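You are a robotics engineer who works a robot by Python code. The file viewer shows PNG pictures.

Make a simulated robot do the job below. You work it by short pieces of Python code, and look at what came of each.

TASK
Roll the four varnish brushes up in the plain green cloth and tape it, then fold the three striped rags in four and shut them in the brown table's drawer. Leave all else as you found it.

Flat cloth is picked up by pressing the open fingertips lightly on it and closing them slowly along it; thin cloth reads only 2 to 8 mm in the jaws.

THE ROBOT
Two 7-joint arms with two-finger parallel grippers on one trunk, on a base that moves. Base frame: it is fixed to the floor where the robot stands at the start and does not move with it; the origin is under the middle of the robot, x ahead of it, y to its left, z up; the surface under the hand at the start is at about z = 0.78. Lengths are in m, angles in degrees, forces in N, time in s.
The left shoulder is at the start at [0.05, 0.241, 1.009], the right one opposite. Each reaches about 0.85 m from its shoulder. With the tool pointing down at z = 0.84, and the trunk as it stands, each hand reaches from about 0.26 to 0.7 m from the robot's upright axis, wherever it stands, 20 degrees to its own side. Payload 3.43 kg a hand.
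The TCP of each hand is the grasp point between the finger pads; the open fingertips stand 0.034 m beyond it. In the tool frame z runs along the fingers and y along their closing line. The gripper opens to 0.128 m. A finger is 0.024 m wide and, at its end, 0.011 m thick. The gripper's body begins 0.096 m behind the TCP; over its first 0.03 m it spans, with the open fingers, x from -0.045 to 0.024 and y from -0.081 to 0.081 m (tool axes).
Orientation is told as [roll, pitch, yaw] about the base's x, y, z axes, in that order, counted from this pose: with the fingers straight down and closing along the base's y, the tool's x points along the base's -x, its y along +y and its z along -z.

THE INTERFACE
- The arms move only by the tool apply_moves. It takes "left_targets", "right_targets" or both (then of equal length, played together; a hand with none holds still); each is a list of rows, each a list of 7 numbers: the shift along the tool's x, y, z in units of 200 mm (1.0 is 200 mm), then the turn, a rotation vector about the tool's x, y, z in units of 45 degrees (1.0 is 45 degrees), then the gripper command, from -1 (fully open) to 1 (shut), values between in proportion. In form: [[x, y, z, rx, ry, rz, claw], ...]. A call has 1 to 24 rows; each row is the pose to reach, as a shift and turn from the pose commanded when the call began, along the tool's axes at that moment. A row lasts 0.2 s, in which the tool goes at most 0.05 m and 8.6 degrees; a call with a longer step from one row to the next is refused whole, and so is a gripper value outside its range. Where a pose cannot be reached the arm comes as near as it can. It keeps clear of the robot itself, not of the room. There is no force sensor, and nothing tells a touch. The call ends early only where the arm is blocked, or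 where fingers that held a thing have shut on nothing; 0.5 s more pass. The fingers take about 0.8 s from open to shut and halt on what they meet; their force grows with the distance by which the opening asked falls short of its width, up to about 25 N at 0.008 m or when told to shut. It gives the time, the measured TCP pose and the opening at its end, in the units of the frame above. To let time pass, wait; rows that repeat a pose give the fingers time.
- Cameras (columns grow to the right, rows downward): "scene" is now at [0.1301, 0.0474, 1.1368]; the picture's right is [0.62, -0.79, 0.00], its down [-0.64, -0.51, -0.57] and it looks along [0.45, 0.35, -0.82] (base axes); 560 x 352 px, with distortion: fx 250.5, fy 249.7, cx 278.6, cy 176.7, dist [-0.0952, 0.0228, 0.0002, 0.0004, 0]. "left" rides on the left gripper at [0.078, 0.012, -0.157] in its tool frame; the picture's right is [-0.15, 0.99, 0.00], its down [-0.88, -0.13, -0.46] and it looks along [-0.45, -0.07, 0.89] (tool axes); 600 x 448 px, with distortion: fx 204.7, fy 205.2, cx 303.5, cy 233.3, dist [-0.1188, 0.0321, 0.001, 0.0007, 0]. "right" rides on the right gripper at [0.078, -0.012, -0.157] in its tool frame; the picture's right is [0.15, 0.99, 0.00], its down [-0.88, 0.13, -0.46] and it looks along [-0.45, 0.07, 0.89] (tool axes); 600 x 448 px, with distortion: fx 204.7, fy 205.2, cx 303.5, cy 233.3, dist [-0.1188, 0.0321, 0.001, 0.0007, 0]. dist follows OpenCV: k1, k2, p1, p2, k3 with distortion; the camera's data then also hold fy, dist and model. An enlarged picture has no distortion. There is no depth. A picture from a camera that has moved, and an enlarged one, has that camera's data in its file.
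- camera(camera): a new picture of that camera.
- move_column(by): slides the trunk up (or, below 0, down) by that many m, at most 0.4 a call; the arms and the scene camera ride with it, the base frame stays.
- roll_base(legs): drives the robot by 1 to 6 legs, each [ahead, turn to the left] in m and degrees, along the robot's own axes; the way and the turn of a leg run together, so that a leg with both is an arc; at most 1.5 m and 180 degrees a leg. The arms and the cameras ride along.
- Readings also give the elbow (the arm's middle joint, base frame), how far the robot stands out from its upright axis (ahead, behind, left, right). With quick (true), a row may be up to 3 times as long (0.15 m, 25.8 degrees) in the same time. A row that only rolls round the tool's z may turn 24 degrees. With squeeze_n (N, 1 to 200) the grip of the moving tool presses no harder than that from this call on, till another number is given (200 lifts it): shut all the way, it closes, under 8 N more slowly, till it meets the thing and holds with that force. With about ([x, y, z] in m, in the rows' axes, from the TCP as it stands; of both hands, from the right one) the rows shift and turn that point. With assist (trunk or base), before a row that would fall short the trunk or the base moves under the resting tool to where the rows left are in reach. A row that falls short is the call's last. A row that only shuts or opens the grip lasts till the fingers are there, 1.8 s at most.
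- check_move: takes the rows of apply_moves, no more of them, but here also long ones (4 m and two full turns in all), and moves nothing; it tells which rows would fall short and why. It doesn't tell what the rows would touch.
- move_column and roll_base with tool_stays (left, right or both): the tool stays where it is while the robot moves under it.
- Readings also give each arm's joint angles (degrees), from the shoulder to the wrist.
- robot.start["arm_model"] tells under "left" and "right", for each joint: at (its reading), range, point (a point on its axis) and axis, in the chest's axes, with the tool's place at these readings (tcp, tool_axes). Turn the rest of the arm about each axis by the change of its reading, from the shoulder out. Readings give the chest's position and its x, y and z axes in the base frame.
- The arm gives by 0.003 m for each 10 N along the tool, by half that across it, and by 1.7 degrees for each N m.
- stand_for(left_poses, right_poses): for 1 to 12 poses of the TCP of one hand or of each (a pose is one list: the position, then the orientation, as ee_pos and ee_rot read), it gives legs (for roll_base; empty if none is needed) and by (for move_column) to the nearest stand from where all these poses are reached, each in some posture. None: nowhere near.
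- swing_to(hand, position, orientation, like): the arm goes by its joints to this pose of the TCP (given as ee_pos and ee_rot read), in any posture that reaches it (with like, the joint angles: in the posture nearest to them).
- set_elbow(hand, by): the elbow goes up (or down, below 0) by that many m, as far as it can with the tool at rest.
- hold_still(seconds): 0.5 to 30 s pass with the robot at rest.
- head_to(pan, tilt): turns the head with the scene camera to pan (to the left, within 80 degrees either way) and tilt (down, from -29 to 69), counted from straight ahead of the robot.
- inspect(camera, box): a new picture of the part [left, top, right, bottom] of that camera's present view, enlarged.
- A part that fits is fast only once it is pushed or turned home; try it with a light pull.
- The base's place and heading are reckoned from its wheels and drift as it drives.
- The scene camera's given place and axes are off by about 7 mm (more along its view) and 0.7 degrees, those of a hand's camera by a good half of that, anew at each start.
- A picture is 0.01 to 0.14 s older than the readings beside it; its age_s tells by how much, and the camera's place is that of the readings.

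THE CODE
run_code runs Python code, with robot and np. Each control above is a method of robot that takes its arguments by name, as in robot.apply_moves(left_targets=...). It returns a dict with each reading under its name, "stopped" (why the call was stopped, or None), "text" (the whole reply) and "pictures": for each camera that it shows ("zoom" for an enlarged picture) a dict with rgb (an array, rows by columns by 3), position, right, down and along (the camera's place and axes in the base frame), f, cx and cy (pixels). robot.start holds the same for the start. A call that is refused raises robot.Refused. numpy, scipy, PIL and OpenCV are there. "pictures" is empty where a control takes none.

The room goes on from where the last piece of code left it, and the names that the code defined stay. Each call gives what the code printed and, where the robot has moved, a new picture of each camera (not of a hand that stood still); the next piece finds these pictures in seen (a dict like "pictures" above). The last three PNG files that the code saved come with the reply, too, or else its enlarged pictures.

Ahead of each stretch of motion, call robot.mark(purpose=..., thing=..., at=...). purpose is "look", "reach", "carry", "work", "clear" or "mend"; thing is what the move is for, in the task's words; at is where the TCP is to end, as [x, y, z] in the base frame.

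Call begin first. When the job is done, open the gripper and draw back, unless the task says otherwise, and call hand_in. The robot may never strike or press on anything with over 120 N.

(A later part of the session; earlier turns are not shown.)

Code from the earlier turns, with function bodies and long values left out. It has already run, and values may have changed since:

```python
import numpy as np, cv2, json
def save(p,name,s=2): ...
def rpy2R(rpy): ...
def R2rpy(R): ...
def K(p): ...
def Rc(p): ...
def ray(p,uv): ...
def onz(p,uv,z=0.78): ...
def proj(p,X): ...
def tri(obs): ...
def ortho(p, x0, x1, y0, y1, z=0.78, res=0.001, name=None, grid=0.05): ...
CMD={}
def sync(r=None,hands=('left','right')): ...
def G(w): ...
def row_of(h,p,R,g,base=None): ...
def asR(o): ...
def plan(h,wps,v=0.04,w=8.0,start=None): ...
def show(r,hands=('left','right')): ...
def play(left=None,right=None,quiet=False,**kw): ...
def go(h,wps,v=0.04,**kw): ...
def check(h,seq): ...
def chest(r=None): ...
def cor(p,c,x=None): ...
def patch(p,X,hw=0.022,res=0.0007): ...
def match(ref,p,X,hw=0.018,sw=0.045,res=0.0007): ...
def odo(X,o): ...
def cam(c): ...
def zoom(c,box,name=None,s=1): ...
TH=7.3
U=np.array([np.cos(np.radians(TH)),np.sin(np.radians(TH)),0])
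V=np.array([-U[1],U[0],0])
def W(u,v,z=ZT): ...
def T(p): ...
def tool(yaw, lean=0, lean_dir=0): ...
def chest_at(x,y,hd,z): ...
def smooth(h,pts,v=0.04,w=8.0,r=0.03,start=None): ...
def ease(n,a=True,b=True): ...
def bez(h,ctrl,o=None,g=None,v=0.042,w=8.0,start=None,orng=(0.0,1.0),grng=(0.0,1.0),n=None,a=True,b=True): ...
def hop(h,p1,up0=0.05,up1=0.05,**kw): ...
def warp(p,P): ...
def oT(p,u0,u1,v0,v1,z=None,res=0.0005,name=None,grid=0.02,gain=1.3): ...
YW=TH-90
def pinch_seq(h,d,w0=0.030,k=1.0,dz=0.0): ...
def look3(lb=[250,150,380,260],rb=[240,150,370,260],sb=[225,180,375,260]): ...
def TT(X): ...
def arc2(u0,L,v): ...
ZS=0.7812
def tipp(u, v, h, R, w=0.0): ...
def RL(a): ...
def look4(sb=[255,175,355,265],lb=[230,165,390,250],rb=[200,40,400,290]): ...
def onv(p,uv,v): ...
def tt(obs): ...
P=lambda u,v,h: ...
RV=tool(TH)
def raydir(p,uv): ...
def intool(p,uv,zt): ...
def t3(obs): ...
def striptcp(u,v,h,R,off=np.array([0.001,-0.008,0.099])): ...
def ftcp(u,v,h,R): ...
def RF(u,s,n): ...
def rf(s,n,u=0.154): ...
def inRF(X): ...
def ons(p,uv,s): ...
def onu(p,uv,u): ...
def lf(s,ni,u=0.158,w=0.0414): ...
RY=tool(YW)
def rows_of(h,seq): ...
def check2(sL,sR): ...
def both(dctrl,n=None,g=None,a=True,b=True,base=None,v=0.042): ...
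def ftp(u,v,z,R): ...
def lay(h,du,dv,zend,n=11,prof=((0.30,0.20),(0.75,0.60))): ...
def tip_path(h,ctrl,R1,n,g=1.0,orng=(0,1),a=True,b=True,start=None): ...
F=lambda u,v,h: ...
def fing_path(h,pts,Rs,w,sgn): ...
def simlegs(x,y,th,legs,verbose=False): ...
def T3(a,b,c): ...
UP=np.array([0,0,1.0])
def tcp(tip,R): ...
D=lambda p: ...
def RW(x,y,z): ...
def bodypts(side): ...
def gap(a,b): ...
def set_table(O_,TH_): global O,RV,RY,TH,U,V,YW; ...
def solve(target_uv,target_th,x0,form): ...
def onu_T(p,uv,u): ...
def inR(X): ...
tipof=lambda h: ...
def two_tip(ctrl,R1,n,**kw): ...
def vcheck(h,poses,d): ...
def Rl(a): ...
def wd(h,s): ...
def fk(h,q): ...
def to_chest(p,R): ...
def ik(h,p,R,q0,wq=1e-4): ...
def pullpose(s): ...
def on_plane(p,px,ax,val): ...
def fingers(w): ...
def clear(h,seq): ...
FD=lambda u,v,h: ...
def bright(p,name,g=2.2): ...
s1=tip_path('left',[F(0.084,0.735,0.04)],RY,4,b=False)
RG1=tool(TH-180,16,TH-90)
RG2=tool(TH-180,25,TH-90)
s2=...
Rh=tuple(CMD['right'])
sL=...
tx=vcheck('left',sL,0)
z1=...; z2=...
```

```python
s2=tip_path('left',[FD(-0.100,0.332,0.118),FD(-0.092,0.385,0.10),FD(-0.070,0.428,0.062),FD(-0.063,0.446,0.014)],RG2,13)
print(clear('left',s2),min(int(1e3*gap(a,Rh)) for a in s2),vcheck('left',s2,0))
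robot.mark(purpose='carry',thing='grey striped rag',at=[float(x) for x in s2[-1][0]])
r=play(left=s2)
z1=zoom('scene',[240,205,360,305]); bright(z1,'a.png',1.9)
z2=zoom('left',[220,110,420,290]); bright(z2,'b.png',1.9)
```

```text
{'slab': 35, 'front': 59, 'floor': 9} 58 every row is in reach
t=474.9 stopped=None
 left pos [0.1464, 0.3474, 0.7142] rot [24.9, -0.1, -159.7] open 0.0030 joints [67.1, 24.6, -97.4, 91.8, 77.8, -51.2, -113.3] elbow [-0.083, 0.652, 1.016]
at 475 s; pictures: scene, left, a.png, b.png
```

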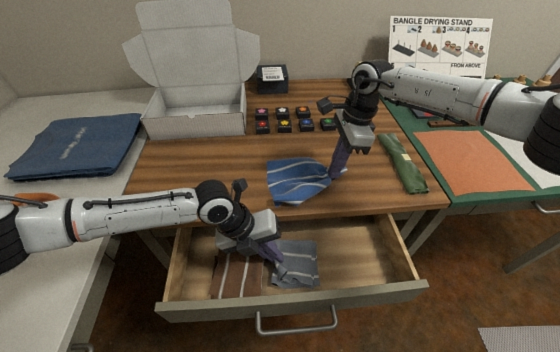

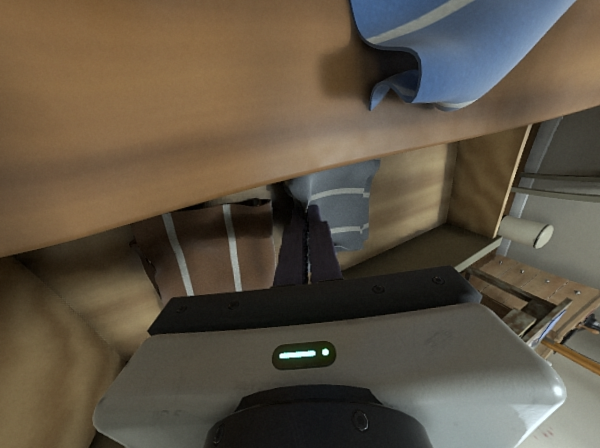

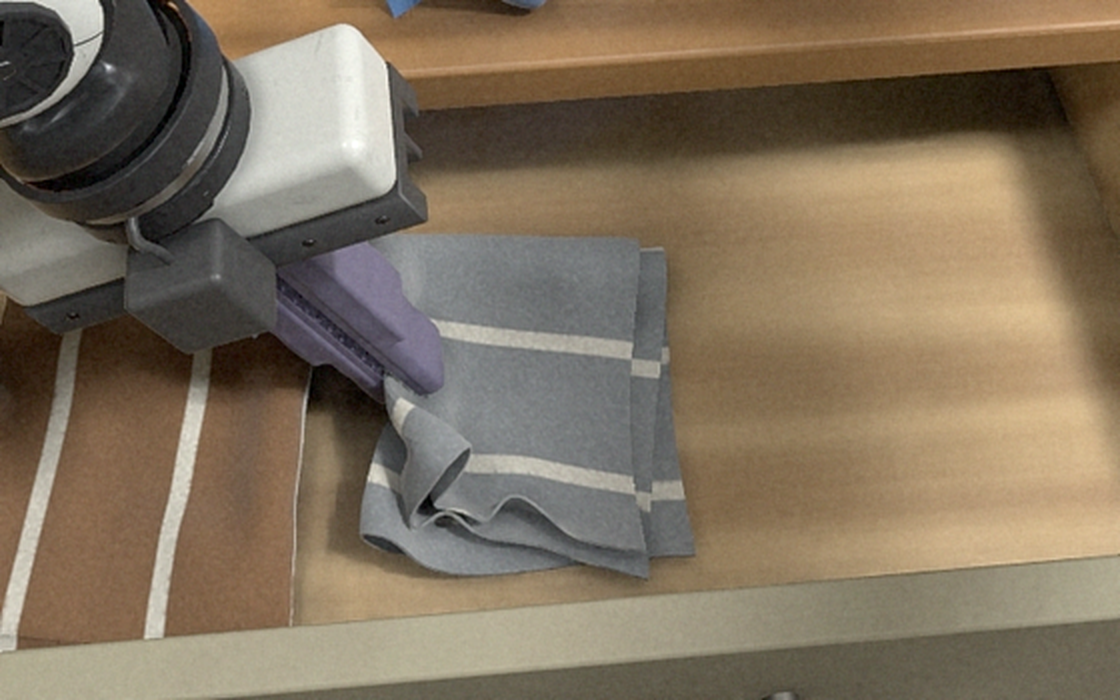

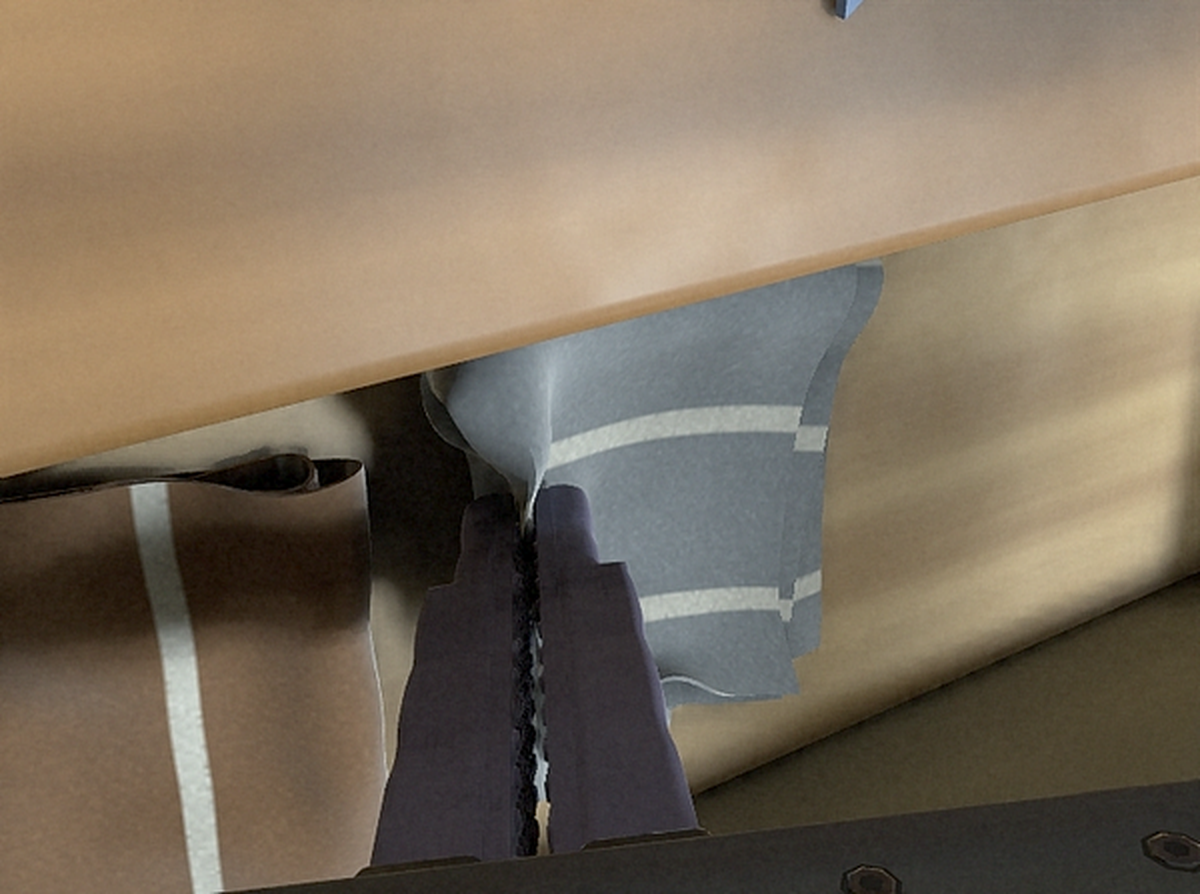

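```python
p_,R_,_=CMD['left']; low0=p_+R_@np.array([0,-0.0015,0.034])
print(R_[:,1]@V,R_[2,1])
seq=[]
for w_,dv_ in ((0.012,0.006),(0.022,0.014),(0.032,0.022),(0.036,0.026),(0.036,0.027)):
    X_=low0+dv_*V-0.001*UP
    seq.append((X_-R_@np.array([0,-w_/2,0.034]),R_,G(w_)))
print(clear('left',seq))
robot.mark(purpose='clear',thing='grey striped rag',at=[float(x) for x in seq[-1][0]])
r=play(left=seq)
z1=zoom('scene',[240,215,340,300]); bright(z1,'a.png',1.9)
z2=zoom('left',[220,110,420,290]); bright(z2,'b.png',1.9)
```

```text
-0.9063077870366498 0.4226182617406994
{'slab': 35, 'front': 59, 'floor': 7}
t=476.2 stopped=None
 left pos [0.1426, 0.3584, 0.72] rot [24.8, 0.0, -159.6] open 0.0357 joints [67.5, 26.7, -97.0, 93.6, 78.3, -51.7, -113.8] elbow [-0.089, 0.661, 1.02]
at 476 s; pictures: scene, left, a.png, b.png
```

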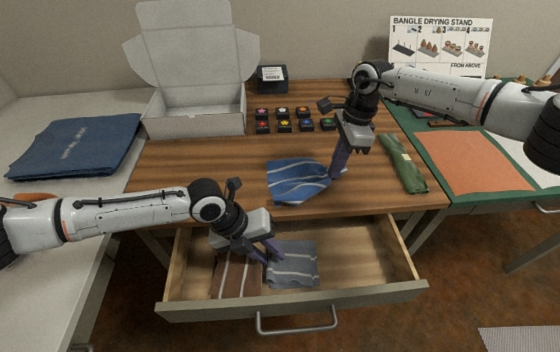

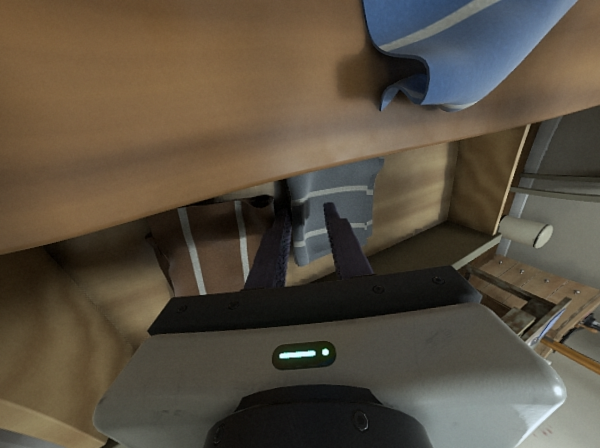

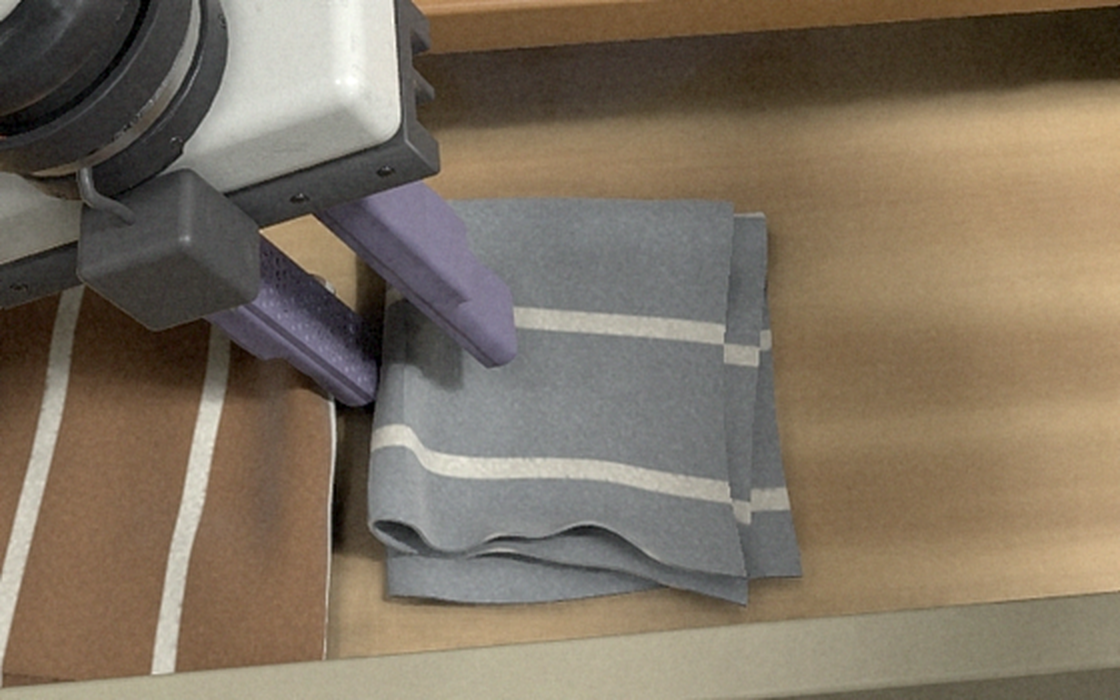

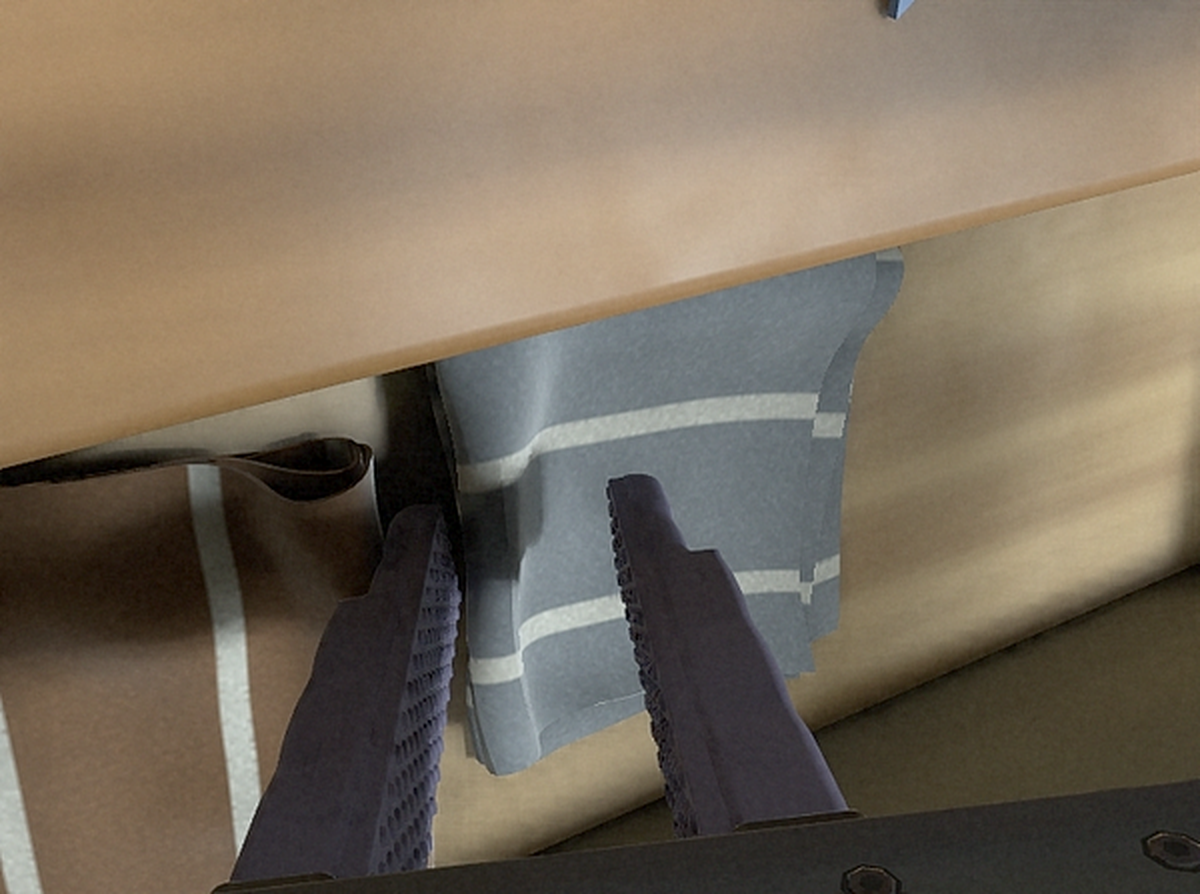

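```python
RB5=tool(YW,5,TH-90); w0=0.034
qL=ftp(0.096,0.441,0.8135,RB5)
p_,R_,_=CMD['left']
sL=bez('left',[p_-0.06*R_[:,2]+0.03*UP,W(-0.08,0.51,0.93),qL+0.13*UP-0.06*U+0.04*V,qL+0.09*UP+0.01*V,qL+0.035*UP],o=RB5,g=G(w0),orng=(0.2,0.88),v=0.045)
Rh=tuple(CMD['right'])
print(len(sL),clear('left',sL),[int(1e3*gap(a,Rh)) for a in sL+[(qL,RB5,0)]])
tx=vcheck('left',sL+[(qL,RB5,0)],0); print(tx)
for s in sL: print(np.round(T(s[0]+0.034*s[1][:,2])-[0,0,ZS],3),end=' ')
```

```text
22 {'slab': 32, 'front': 63, 'floor': 15} [168, 166, 163, 161, 158, 152, 143, 133, 126, 120, 109, 91, 72, 61, 59, 57, 59, 55, 52, 49, 47, 46, 49]
every row is in reach
[-0.063  0.46  -0.084] [-0.063  0.463 -0.074] [-0.063  0.466 -0.062] [-0.063  0.469 -0.048] [-0.063  0.472 -0.033] [-0.062  0.475 -0.017] [-0.059  0.478  0.001] [-0.055  0.481  0.019] [-0.048  0.482  0.037] [-0.039  0.483  0.055] [-0.027  0.483  0.071] [-0.012  0.481  0.083] [0.005 0.478 0.091] [0.023 0.474 0.095] [0.041 0.469 0.094] [0.057 0.463 0.09 ] [0.07  0.458 0.082] [0.081 0.453 0.073] [0.088 0.449 0.062] [0.093 0.445 0.051] [0.095 0.443 0.041] [0.096 0.441 0.033]
at 476 s; pictures: scene
```

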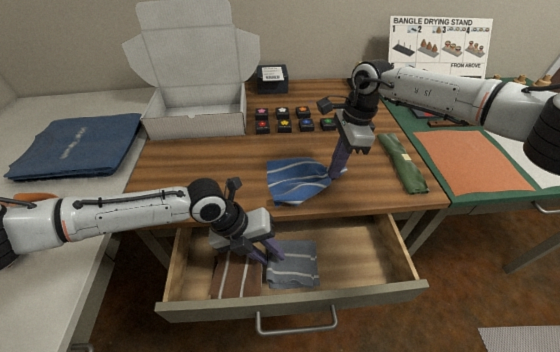

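```python
robot.mark(purpose='mend',thing='blue striped rag',at=[float(x) for x in qL])
r=play(left=sL)
z2=zoom('left',[200,130,420,290]); bright(z2,'a.png',1.7)
oT(z2,-0.01,0.21,0.36,0.52,z=ZS+0.004,name='b.png',res=0.00025);
z1=zoom('scene',[230,215,340,300]); bright(z1,'c.png',1.9)
```

```text
t=480.9 stopped=None
 left pos [0.3014, 0.3879, 0.849] rot [-0.1, -4.9, -69.8] open 0.0357 joints [85.6, -7.2, -91.8, 36.7, 92.1, -82.5, -46.9] elbow [0.012, 0.507, 1.107]
at 481 s; pictures: scene, left, a.png, b.png, c.png
```

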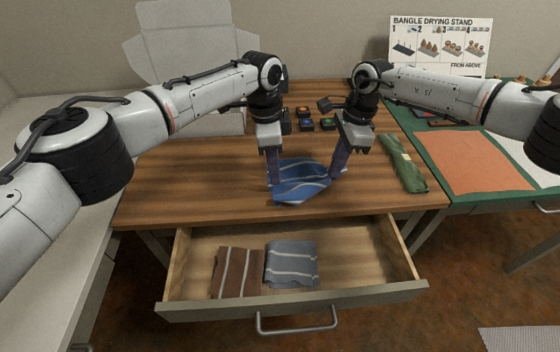

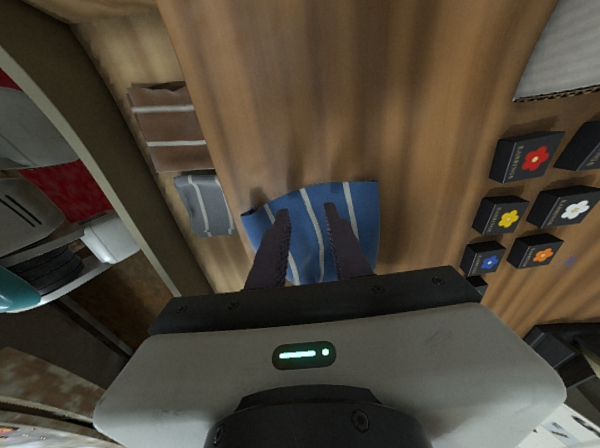

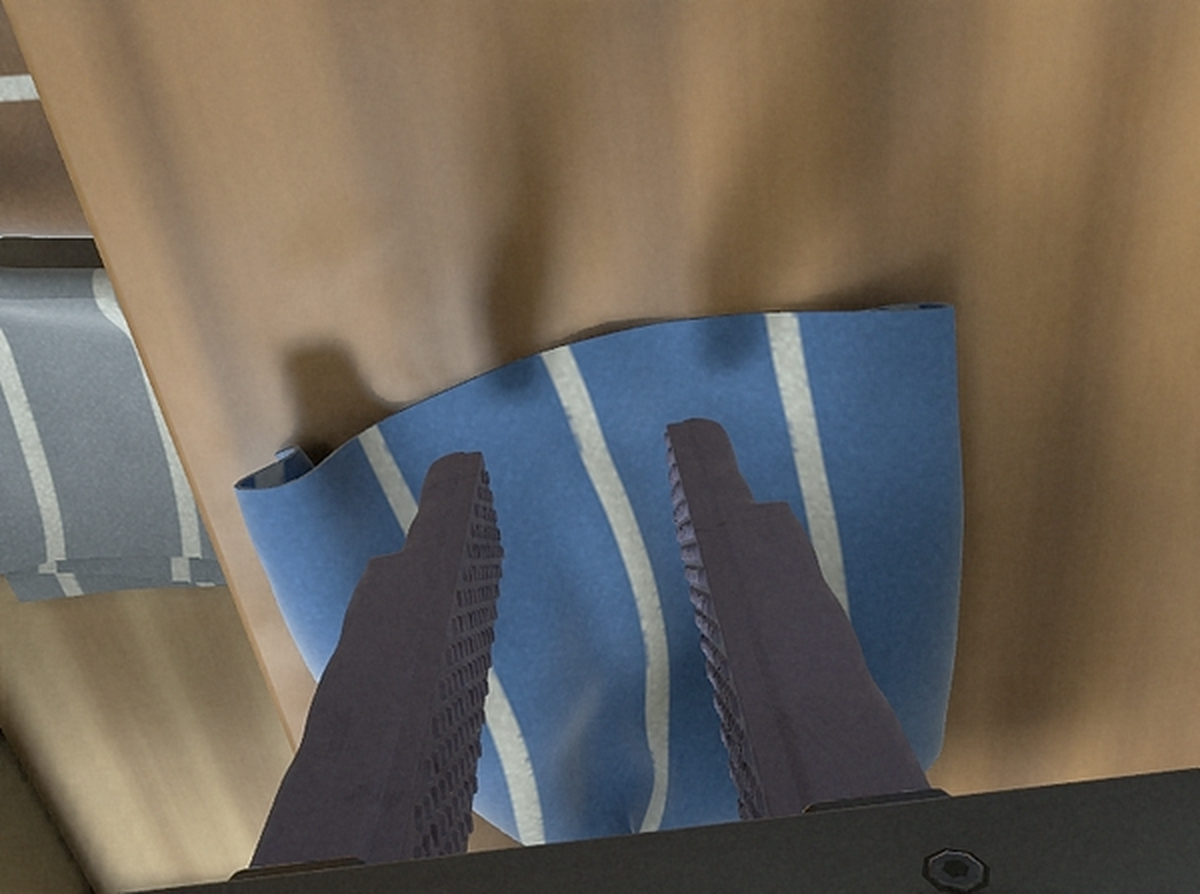

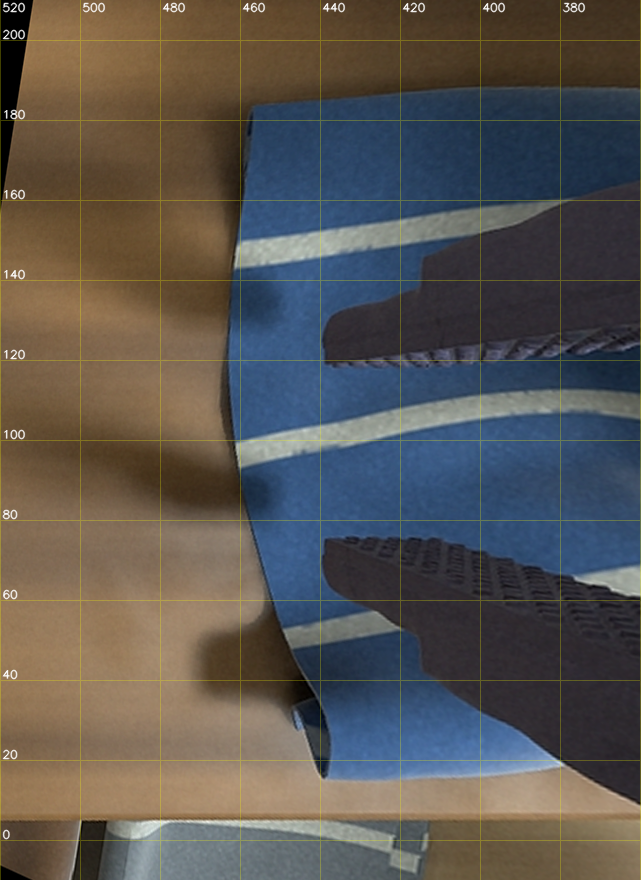

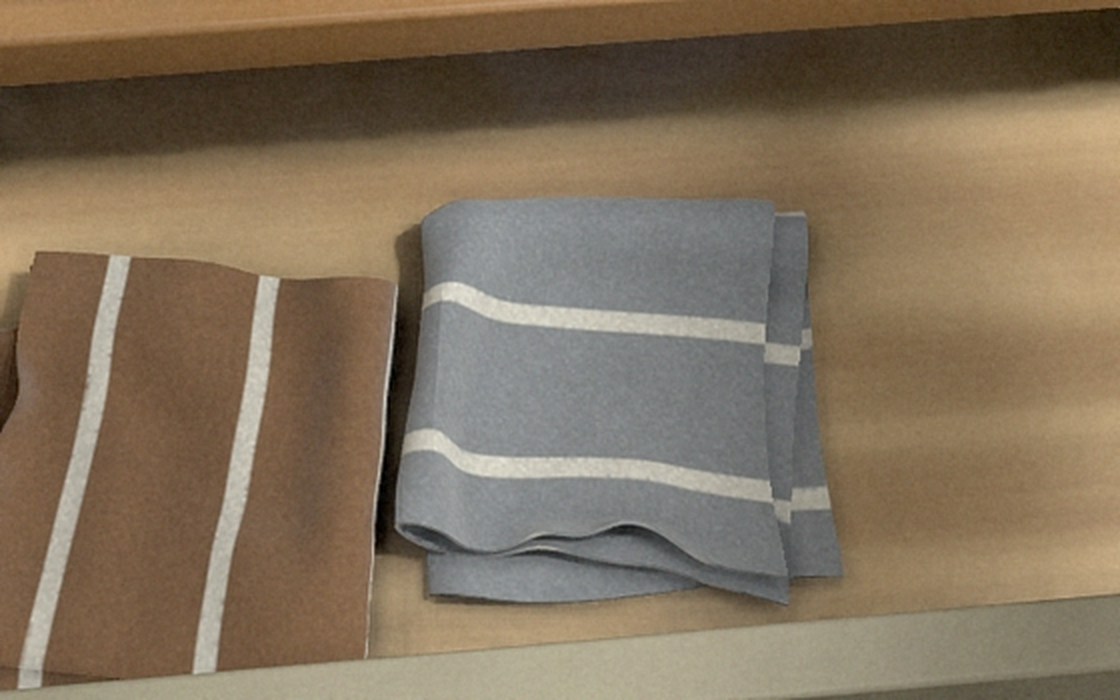

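```python
RB6=tool(YW+9,4,TH-90+9); w0=0.036
qL=ftp(0.1005,0.441,0.8137,RB6)
print(vcheck('left',[(qL,RB6,0)],0))
r=play(left=bez('left',[qL+0.012*UP,qL],o=RB6,g=G(w0),n=5,orng=(0,0.7)),quiet=True)
print(np.round(T(r['left_ee_pos']),4), np.round(T(qL),4))
r=play(left=pinch_seq('left',U,w0,k=0.0))
z2=zoom('left',[220,130,400,270]); bright(z2,'a.png',1.7)
z1=zoom('scene',[250,140,360,215]); bright(z1,'c.png',1.7)
```

```text
every row is in reach
[0.1    0.4434 0.8166] [0.1001 0.4433 0.8136]
t=485.9 stopped=None
 left pos [0.3059, 0.3878, 0.8166] rot [0.2, -3.8, -60.4] open 0.0028 joints [82.4, -10.4, -92.7, 30.9, 89.6, -79.9, -39.8] elbow [0.013, 0.489, 1.09]
at 486 s; pictures: scene, left, a.png, c.png
```

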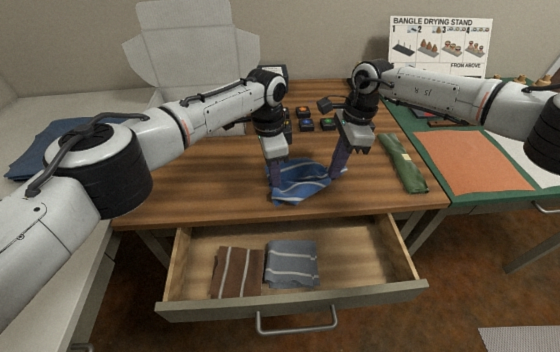

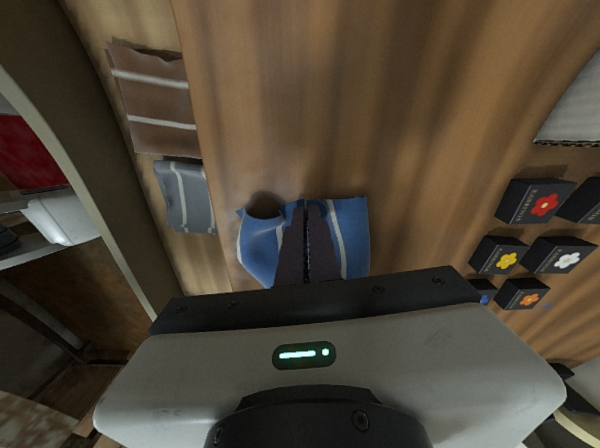

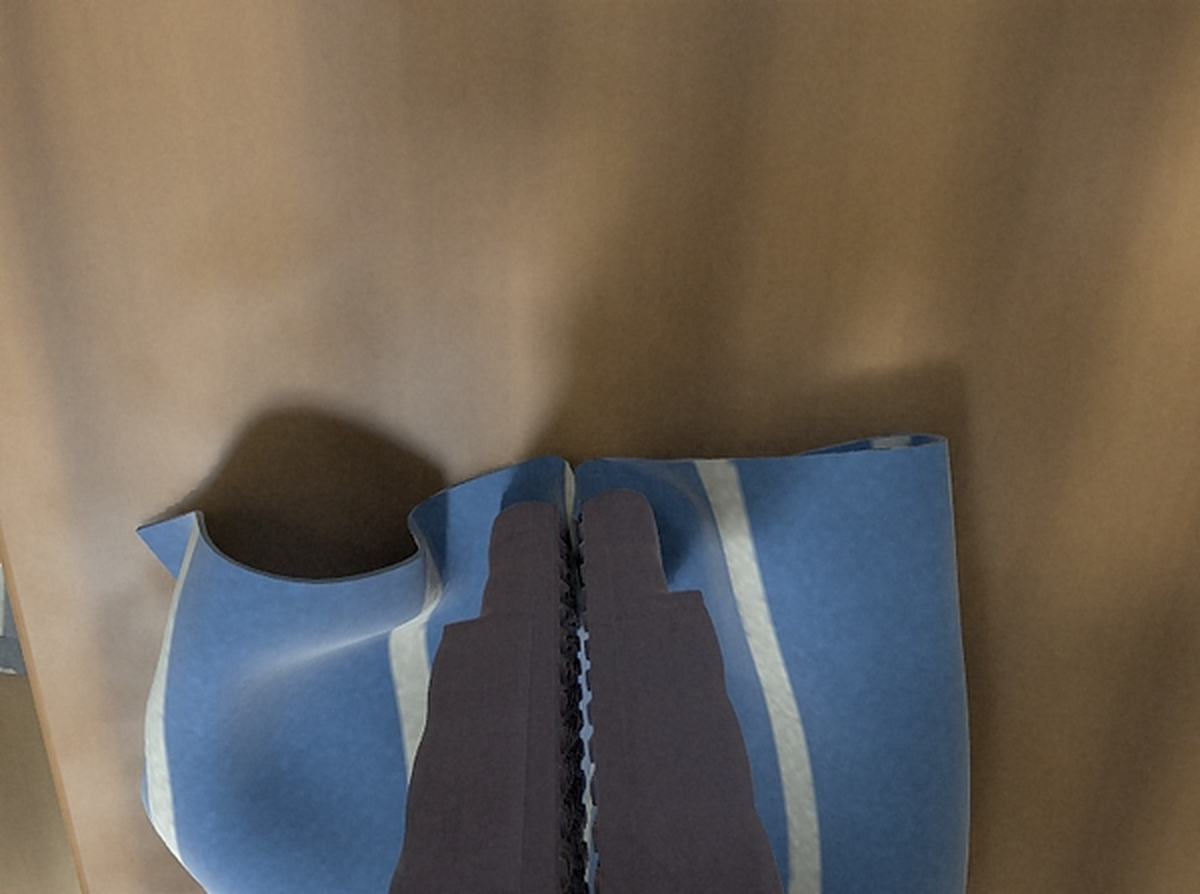

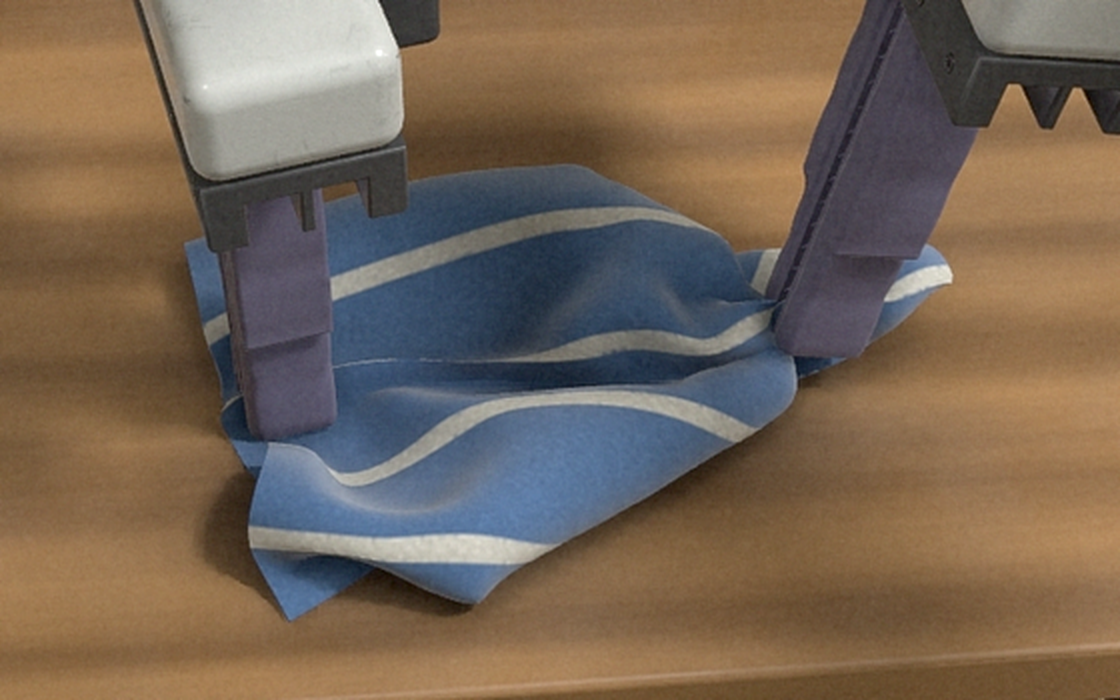

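```python
RBL=tool(YW,18.4,TH-12.5); RBR=tool(YW,18.4,TH+12.5)
sL=tip_path('left',[F(0.101,0.445,0.07),F(0.115,0.462,0.135),F(0.15,0.478,0.14)],RBL,11)
sR=tip_path('right',[F(0.104,0.290,0.075),F(0.115,0.304,0.135),F(0.15,0.320,0.14)],RBR,11)
print([int(1e3*gap(a,b)) for a,b in zip(sL,sR)],[round(float(np.linalg.norm(a[0]+0.034*a[1][:,2]-b[0]-0.034*b[1][:,2])),3) for a,b in zip(sL,sR)])
check2(sL,sR)
robot.mark(purpose='mend',thing='blue striped rag (first fold again)',at=[float(x) for x in sL[-1][0]])
r=play(left=sL,right=sR)
z1=zoom('scene',[230,110,370,210]); bright(z1,'a.png',1.7)
z2=zoom('right',[200,60,420,280]); bright(z2,'b.png',1.4)
z3=zoom('left',[220,130,400,270]); bright(z3,'c.png',1.7)
```

```text
[40, 40, 39, 39, 38, 38, 39, 38, 38, 37, 37] [0.152, 0.153, 0.154, 0.154, 0.155, 0.155, 0.156, 0.157, 0.157, 0.158, 0.158]
every row is in reach
t=488.8 stopped=None
 left pos [0.3297, 0.4373, 0.9542] rot [18.0, -4.0, -70.2] open 0.0025 joints [96.3, 5.4, -92.2, 58.7, 84.1, -78.0, -35.9] elbow [-0.0069, 0.572, 1.166]
 right pos [0.3863, 0.2845, 0.9539] rot [17.9, 4.0, -68.8] open 0.0023 joints [101.7, 28.4, -100.8, 74.5, -88.9, 72.4, -43.3] elbow [0.182, -0.021, 1.186]
at 490 s; pictures: scene, right, left, a.png, b.png, c.png
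```

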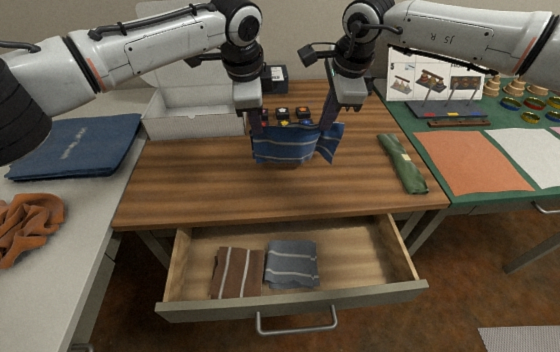

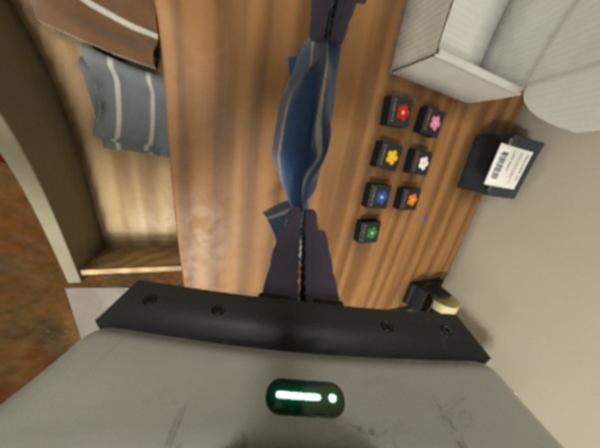

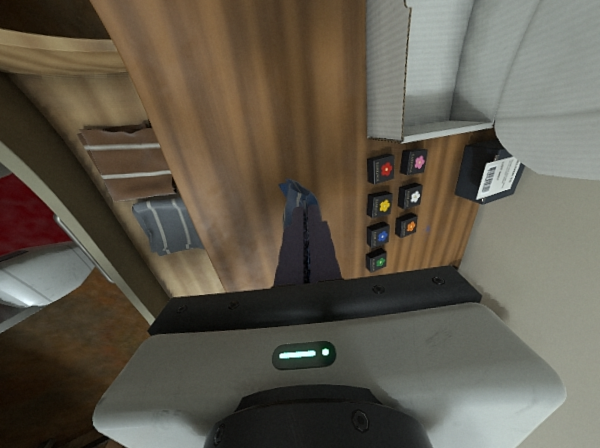

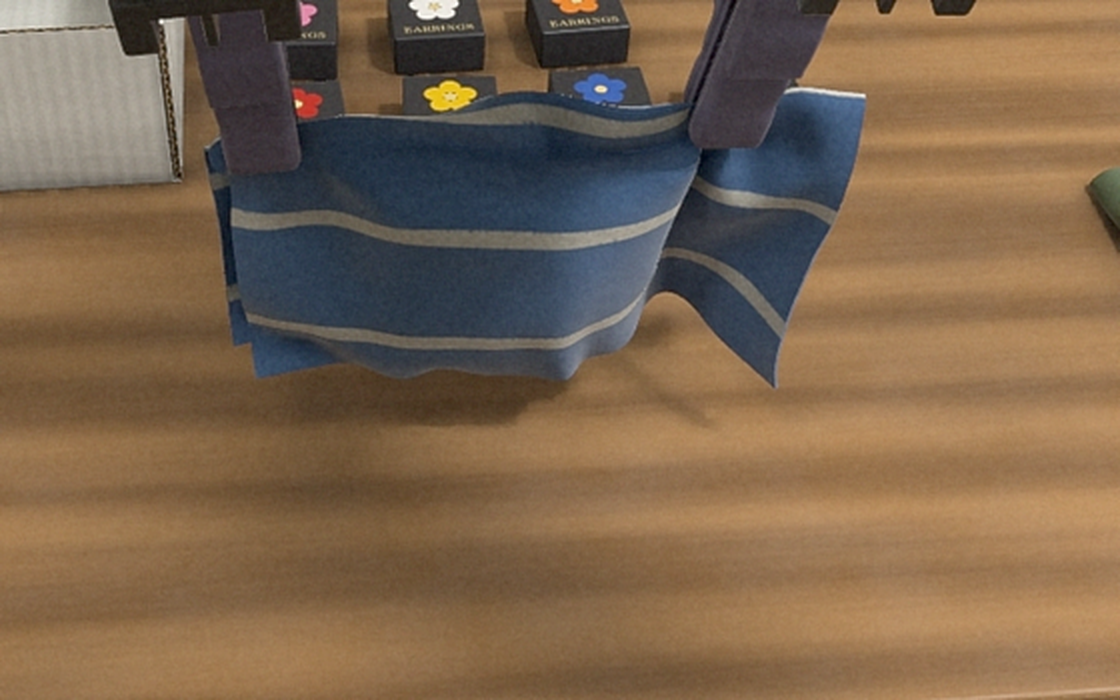

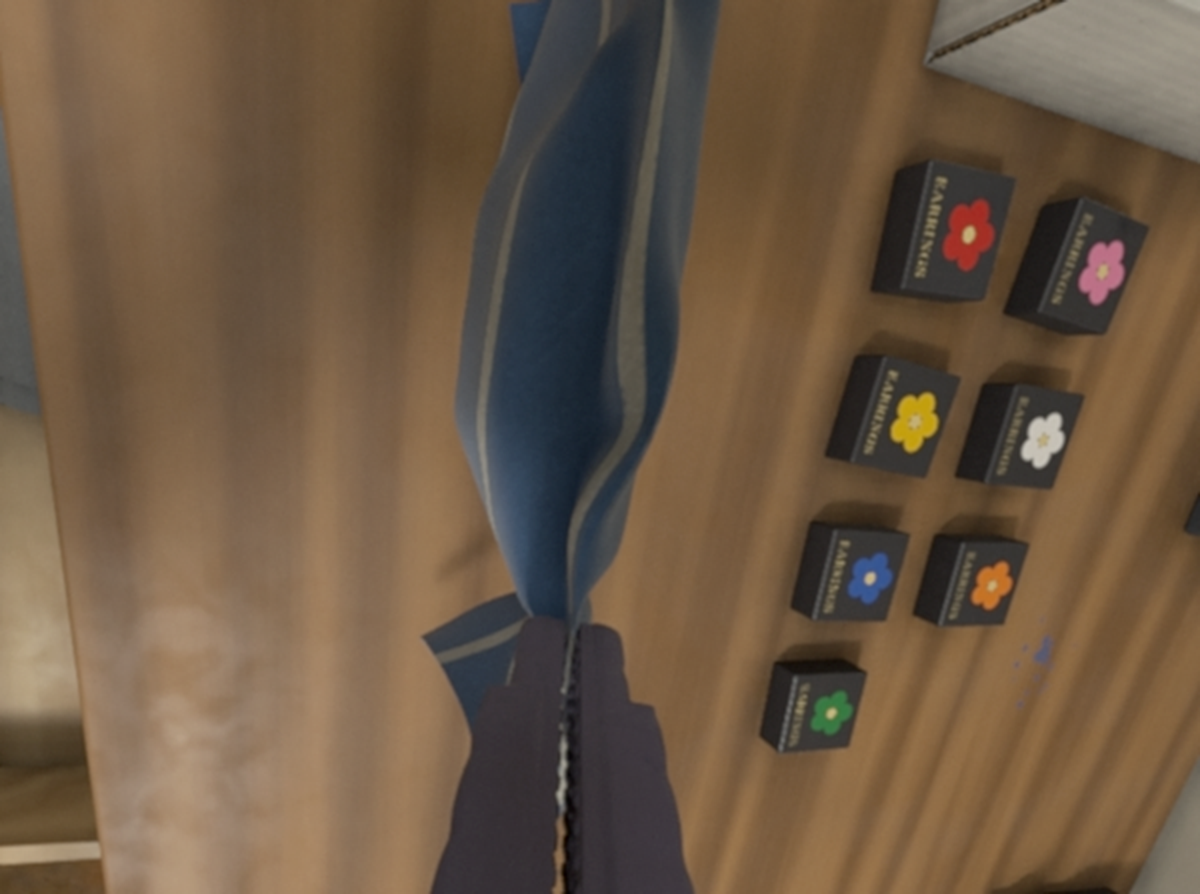

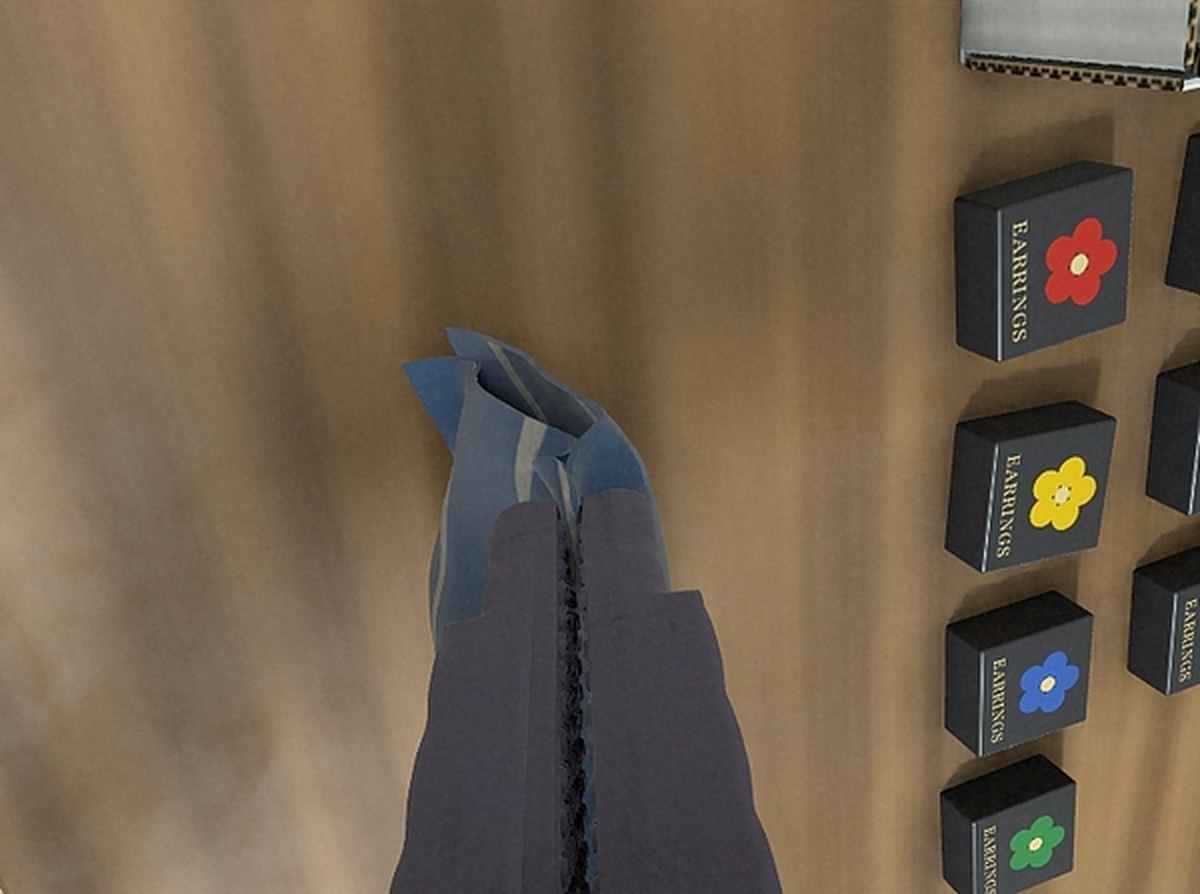

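```python
print('E1 near corner',np.round(T(t3([(z1,(775/2,388/2)),(z2,(422/2,637/2))]))-[0,0,ZS],4))
print('E2 near corner',np.round(T(t3([(z1,(257/2,378/2)),(z3,(402/2,362/2)),(z2,(511/2,5/2))]))-[0,0,ZS],4))
print('E2 far corner',np.round(T(t3([(z1,(234/2,346/2)),(z3,(446/2,328/2))]))-[0,0,ZS],4))
print('ridge end',on_plane(z1,(865/2,97/2),'u',0.152)-[0,0,ZS], on_plane(z1,(205/2,150/2),'u',0.152)-[0,0,ZS])
z4=zoom('scene',[300,115,355,172]); bright(z4,'a.png',2.0)
```

```text
E1 near corner [0.1282 0.2879 0.0288]
E2 near corner [0.1439 0.4874 0.0361]
E2 far corner [0.1567 0.4943 0.0409]
ridge end [0.152  0.2684 0.1452] [0.152  0.4973 0.137 ]
at 490 s; pictures: a.png
```

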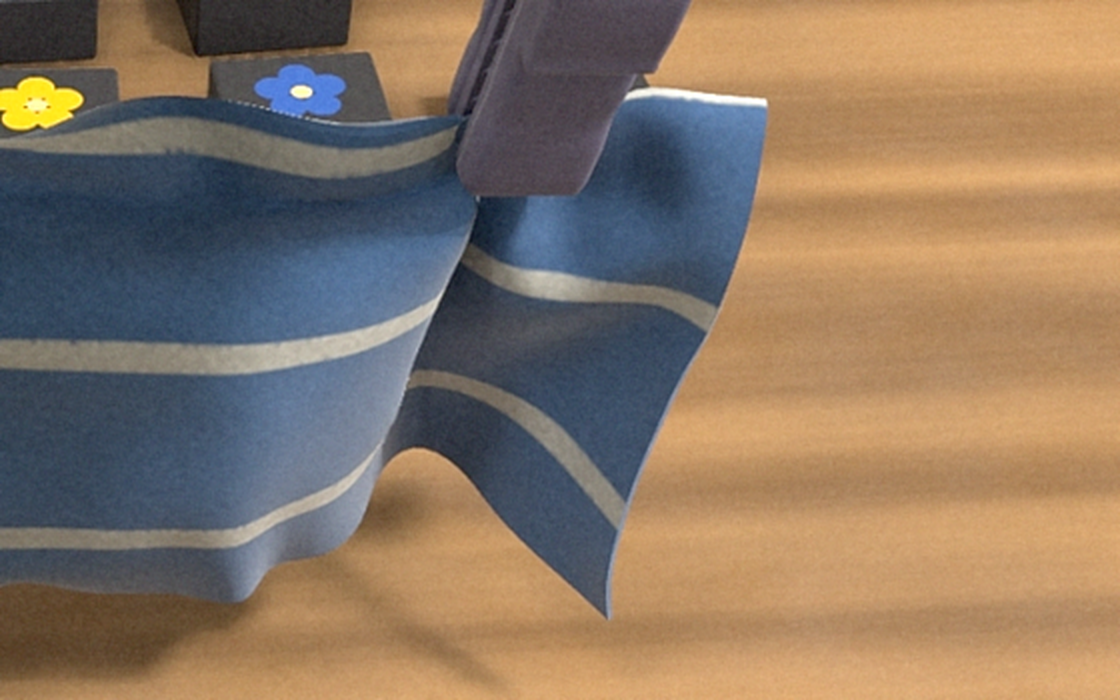

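```python
RBL2=tool(YW,12.6,TH-18.4); RBR2=tool(YW,12.6,TH+18.4)
a1=tip_path('left',[F(0.178,0.482,0.138),F(0.186,0.484,0.113)],tool(YW,20.4,TH-11.3),4,b=False)
b1=tip_path('right',[F(0.178,0.318,0.138),F(0.186,0.317,0.113)],tool(YW,20.4,TH+11.3),4,b=False)
a2=tip_path('left',[F(0.180,0.487,0.095),F(0.125,0.515,0.082),F(0.075,0.535,0.05),F(0.052,0.540,0.008)],RBL2,13,start=list(a1[-1]),a=False)
b2=tip_path('right',[F(0.180,0.320,0.095),F(0.125,0.348,0.082),F(0.075,0.368,0.05),F(0.052,0.373,0.008)],RBR2,13,start=list(b1[-1]),a=False)
sL,sR=a1+a2,b1+b2
print([int(1e3*gap(a,b)) for a,b in zip(sL,sR)],[round(float(np.linalg.norm(a[0]+0.034*a[1][:,2]-b[0]-0.034*b[1][:,2])),3) for a,b in zip(sL,sR)])
for s in sR: print(np.round(T(s[0]+0.034*s[1][:,2])-[0,0,ZS],3),end=' ')
check2(sL,sR)
robot.mark(purpose='mend',thing='blue striped rag (first fold again)',at=[float(x) for x in sL[-1][0]])
r=play(left=sL,right=sR)
z1=zoom('scene',[205,140,345,230]); bright(z1,'a.png',1.7)
z2=zoom('right',[220,20,460,280]); bright(z2,'b.png',1.4)
z3=zoom('left',[240,130,440,280]); bright(z3,'c.png',1.7)
```

```text
[39, 41, 44, 46, 46, 46, 46, 46, 46, 46, 46, 47, 47, 47, 47, 47, 47] [0.16, 0.162, 0.165, 0.167, 0.167, 0.167, 0.167, 0.167, 0.167, 0.167, 0.167, 0.167, 0.167, 0.167, 0.167, 0.167, 0.167]
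[0.157 0.319 0.139] [0.169 0.319 0.135] [0.18  0.318 0.126] [0.186 0.317 0.113] [0.177 0.322 0.103] [0.165 0.327 0.095] [0.153 0.333 0.089] [0.14  0.339 0.083] [0.128 0.345 0.076] [0.116 0.35  0.069] [0.104 0.355 0.061] [0.092 0.36  0.053] [0.081 0.364 0.044] [0.071 0.368 0.034] [0.061 0.371 0.022] [0.055 0.372 0.013] [0.052 0.373 0.008] every row is in reach
t=494.1 stopped=None
 left pos [0.2192, 0.4621, 0.8232] rot [12.1, -3.9, -69.9] open 0.0025 joints [87.0, 22.8, -100.2, 87.8, 77.8, -70.1, -21.9] elbow [-0.055, 0.653, 1.114]
 right pos [0.2795, 0.3015, 0.8228] rot [11.9, 4.0, -69.4] open 0.0025 joints [92.3, 27.4, -107.5, 90.8, -97.8, 64.8, -23.2] elbow [0.187, -0.014, 1.138]
at 494 s; pictures: scene, right, left, a.png, b.png, c.png
```

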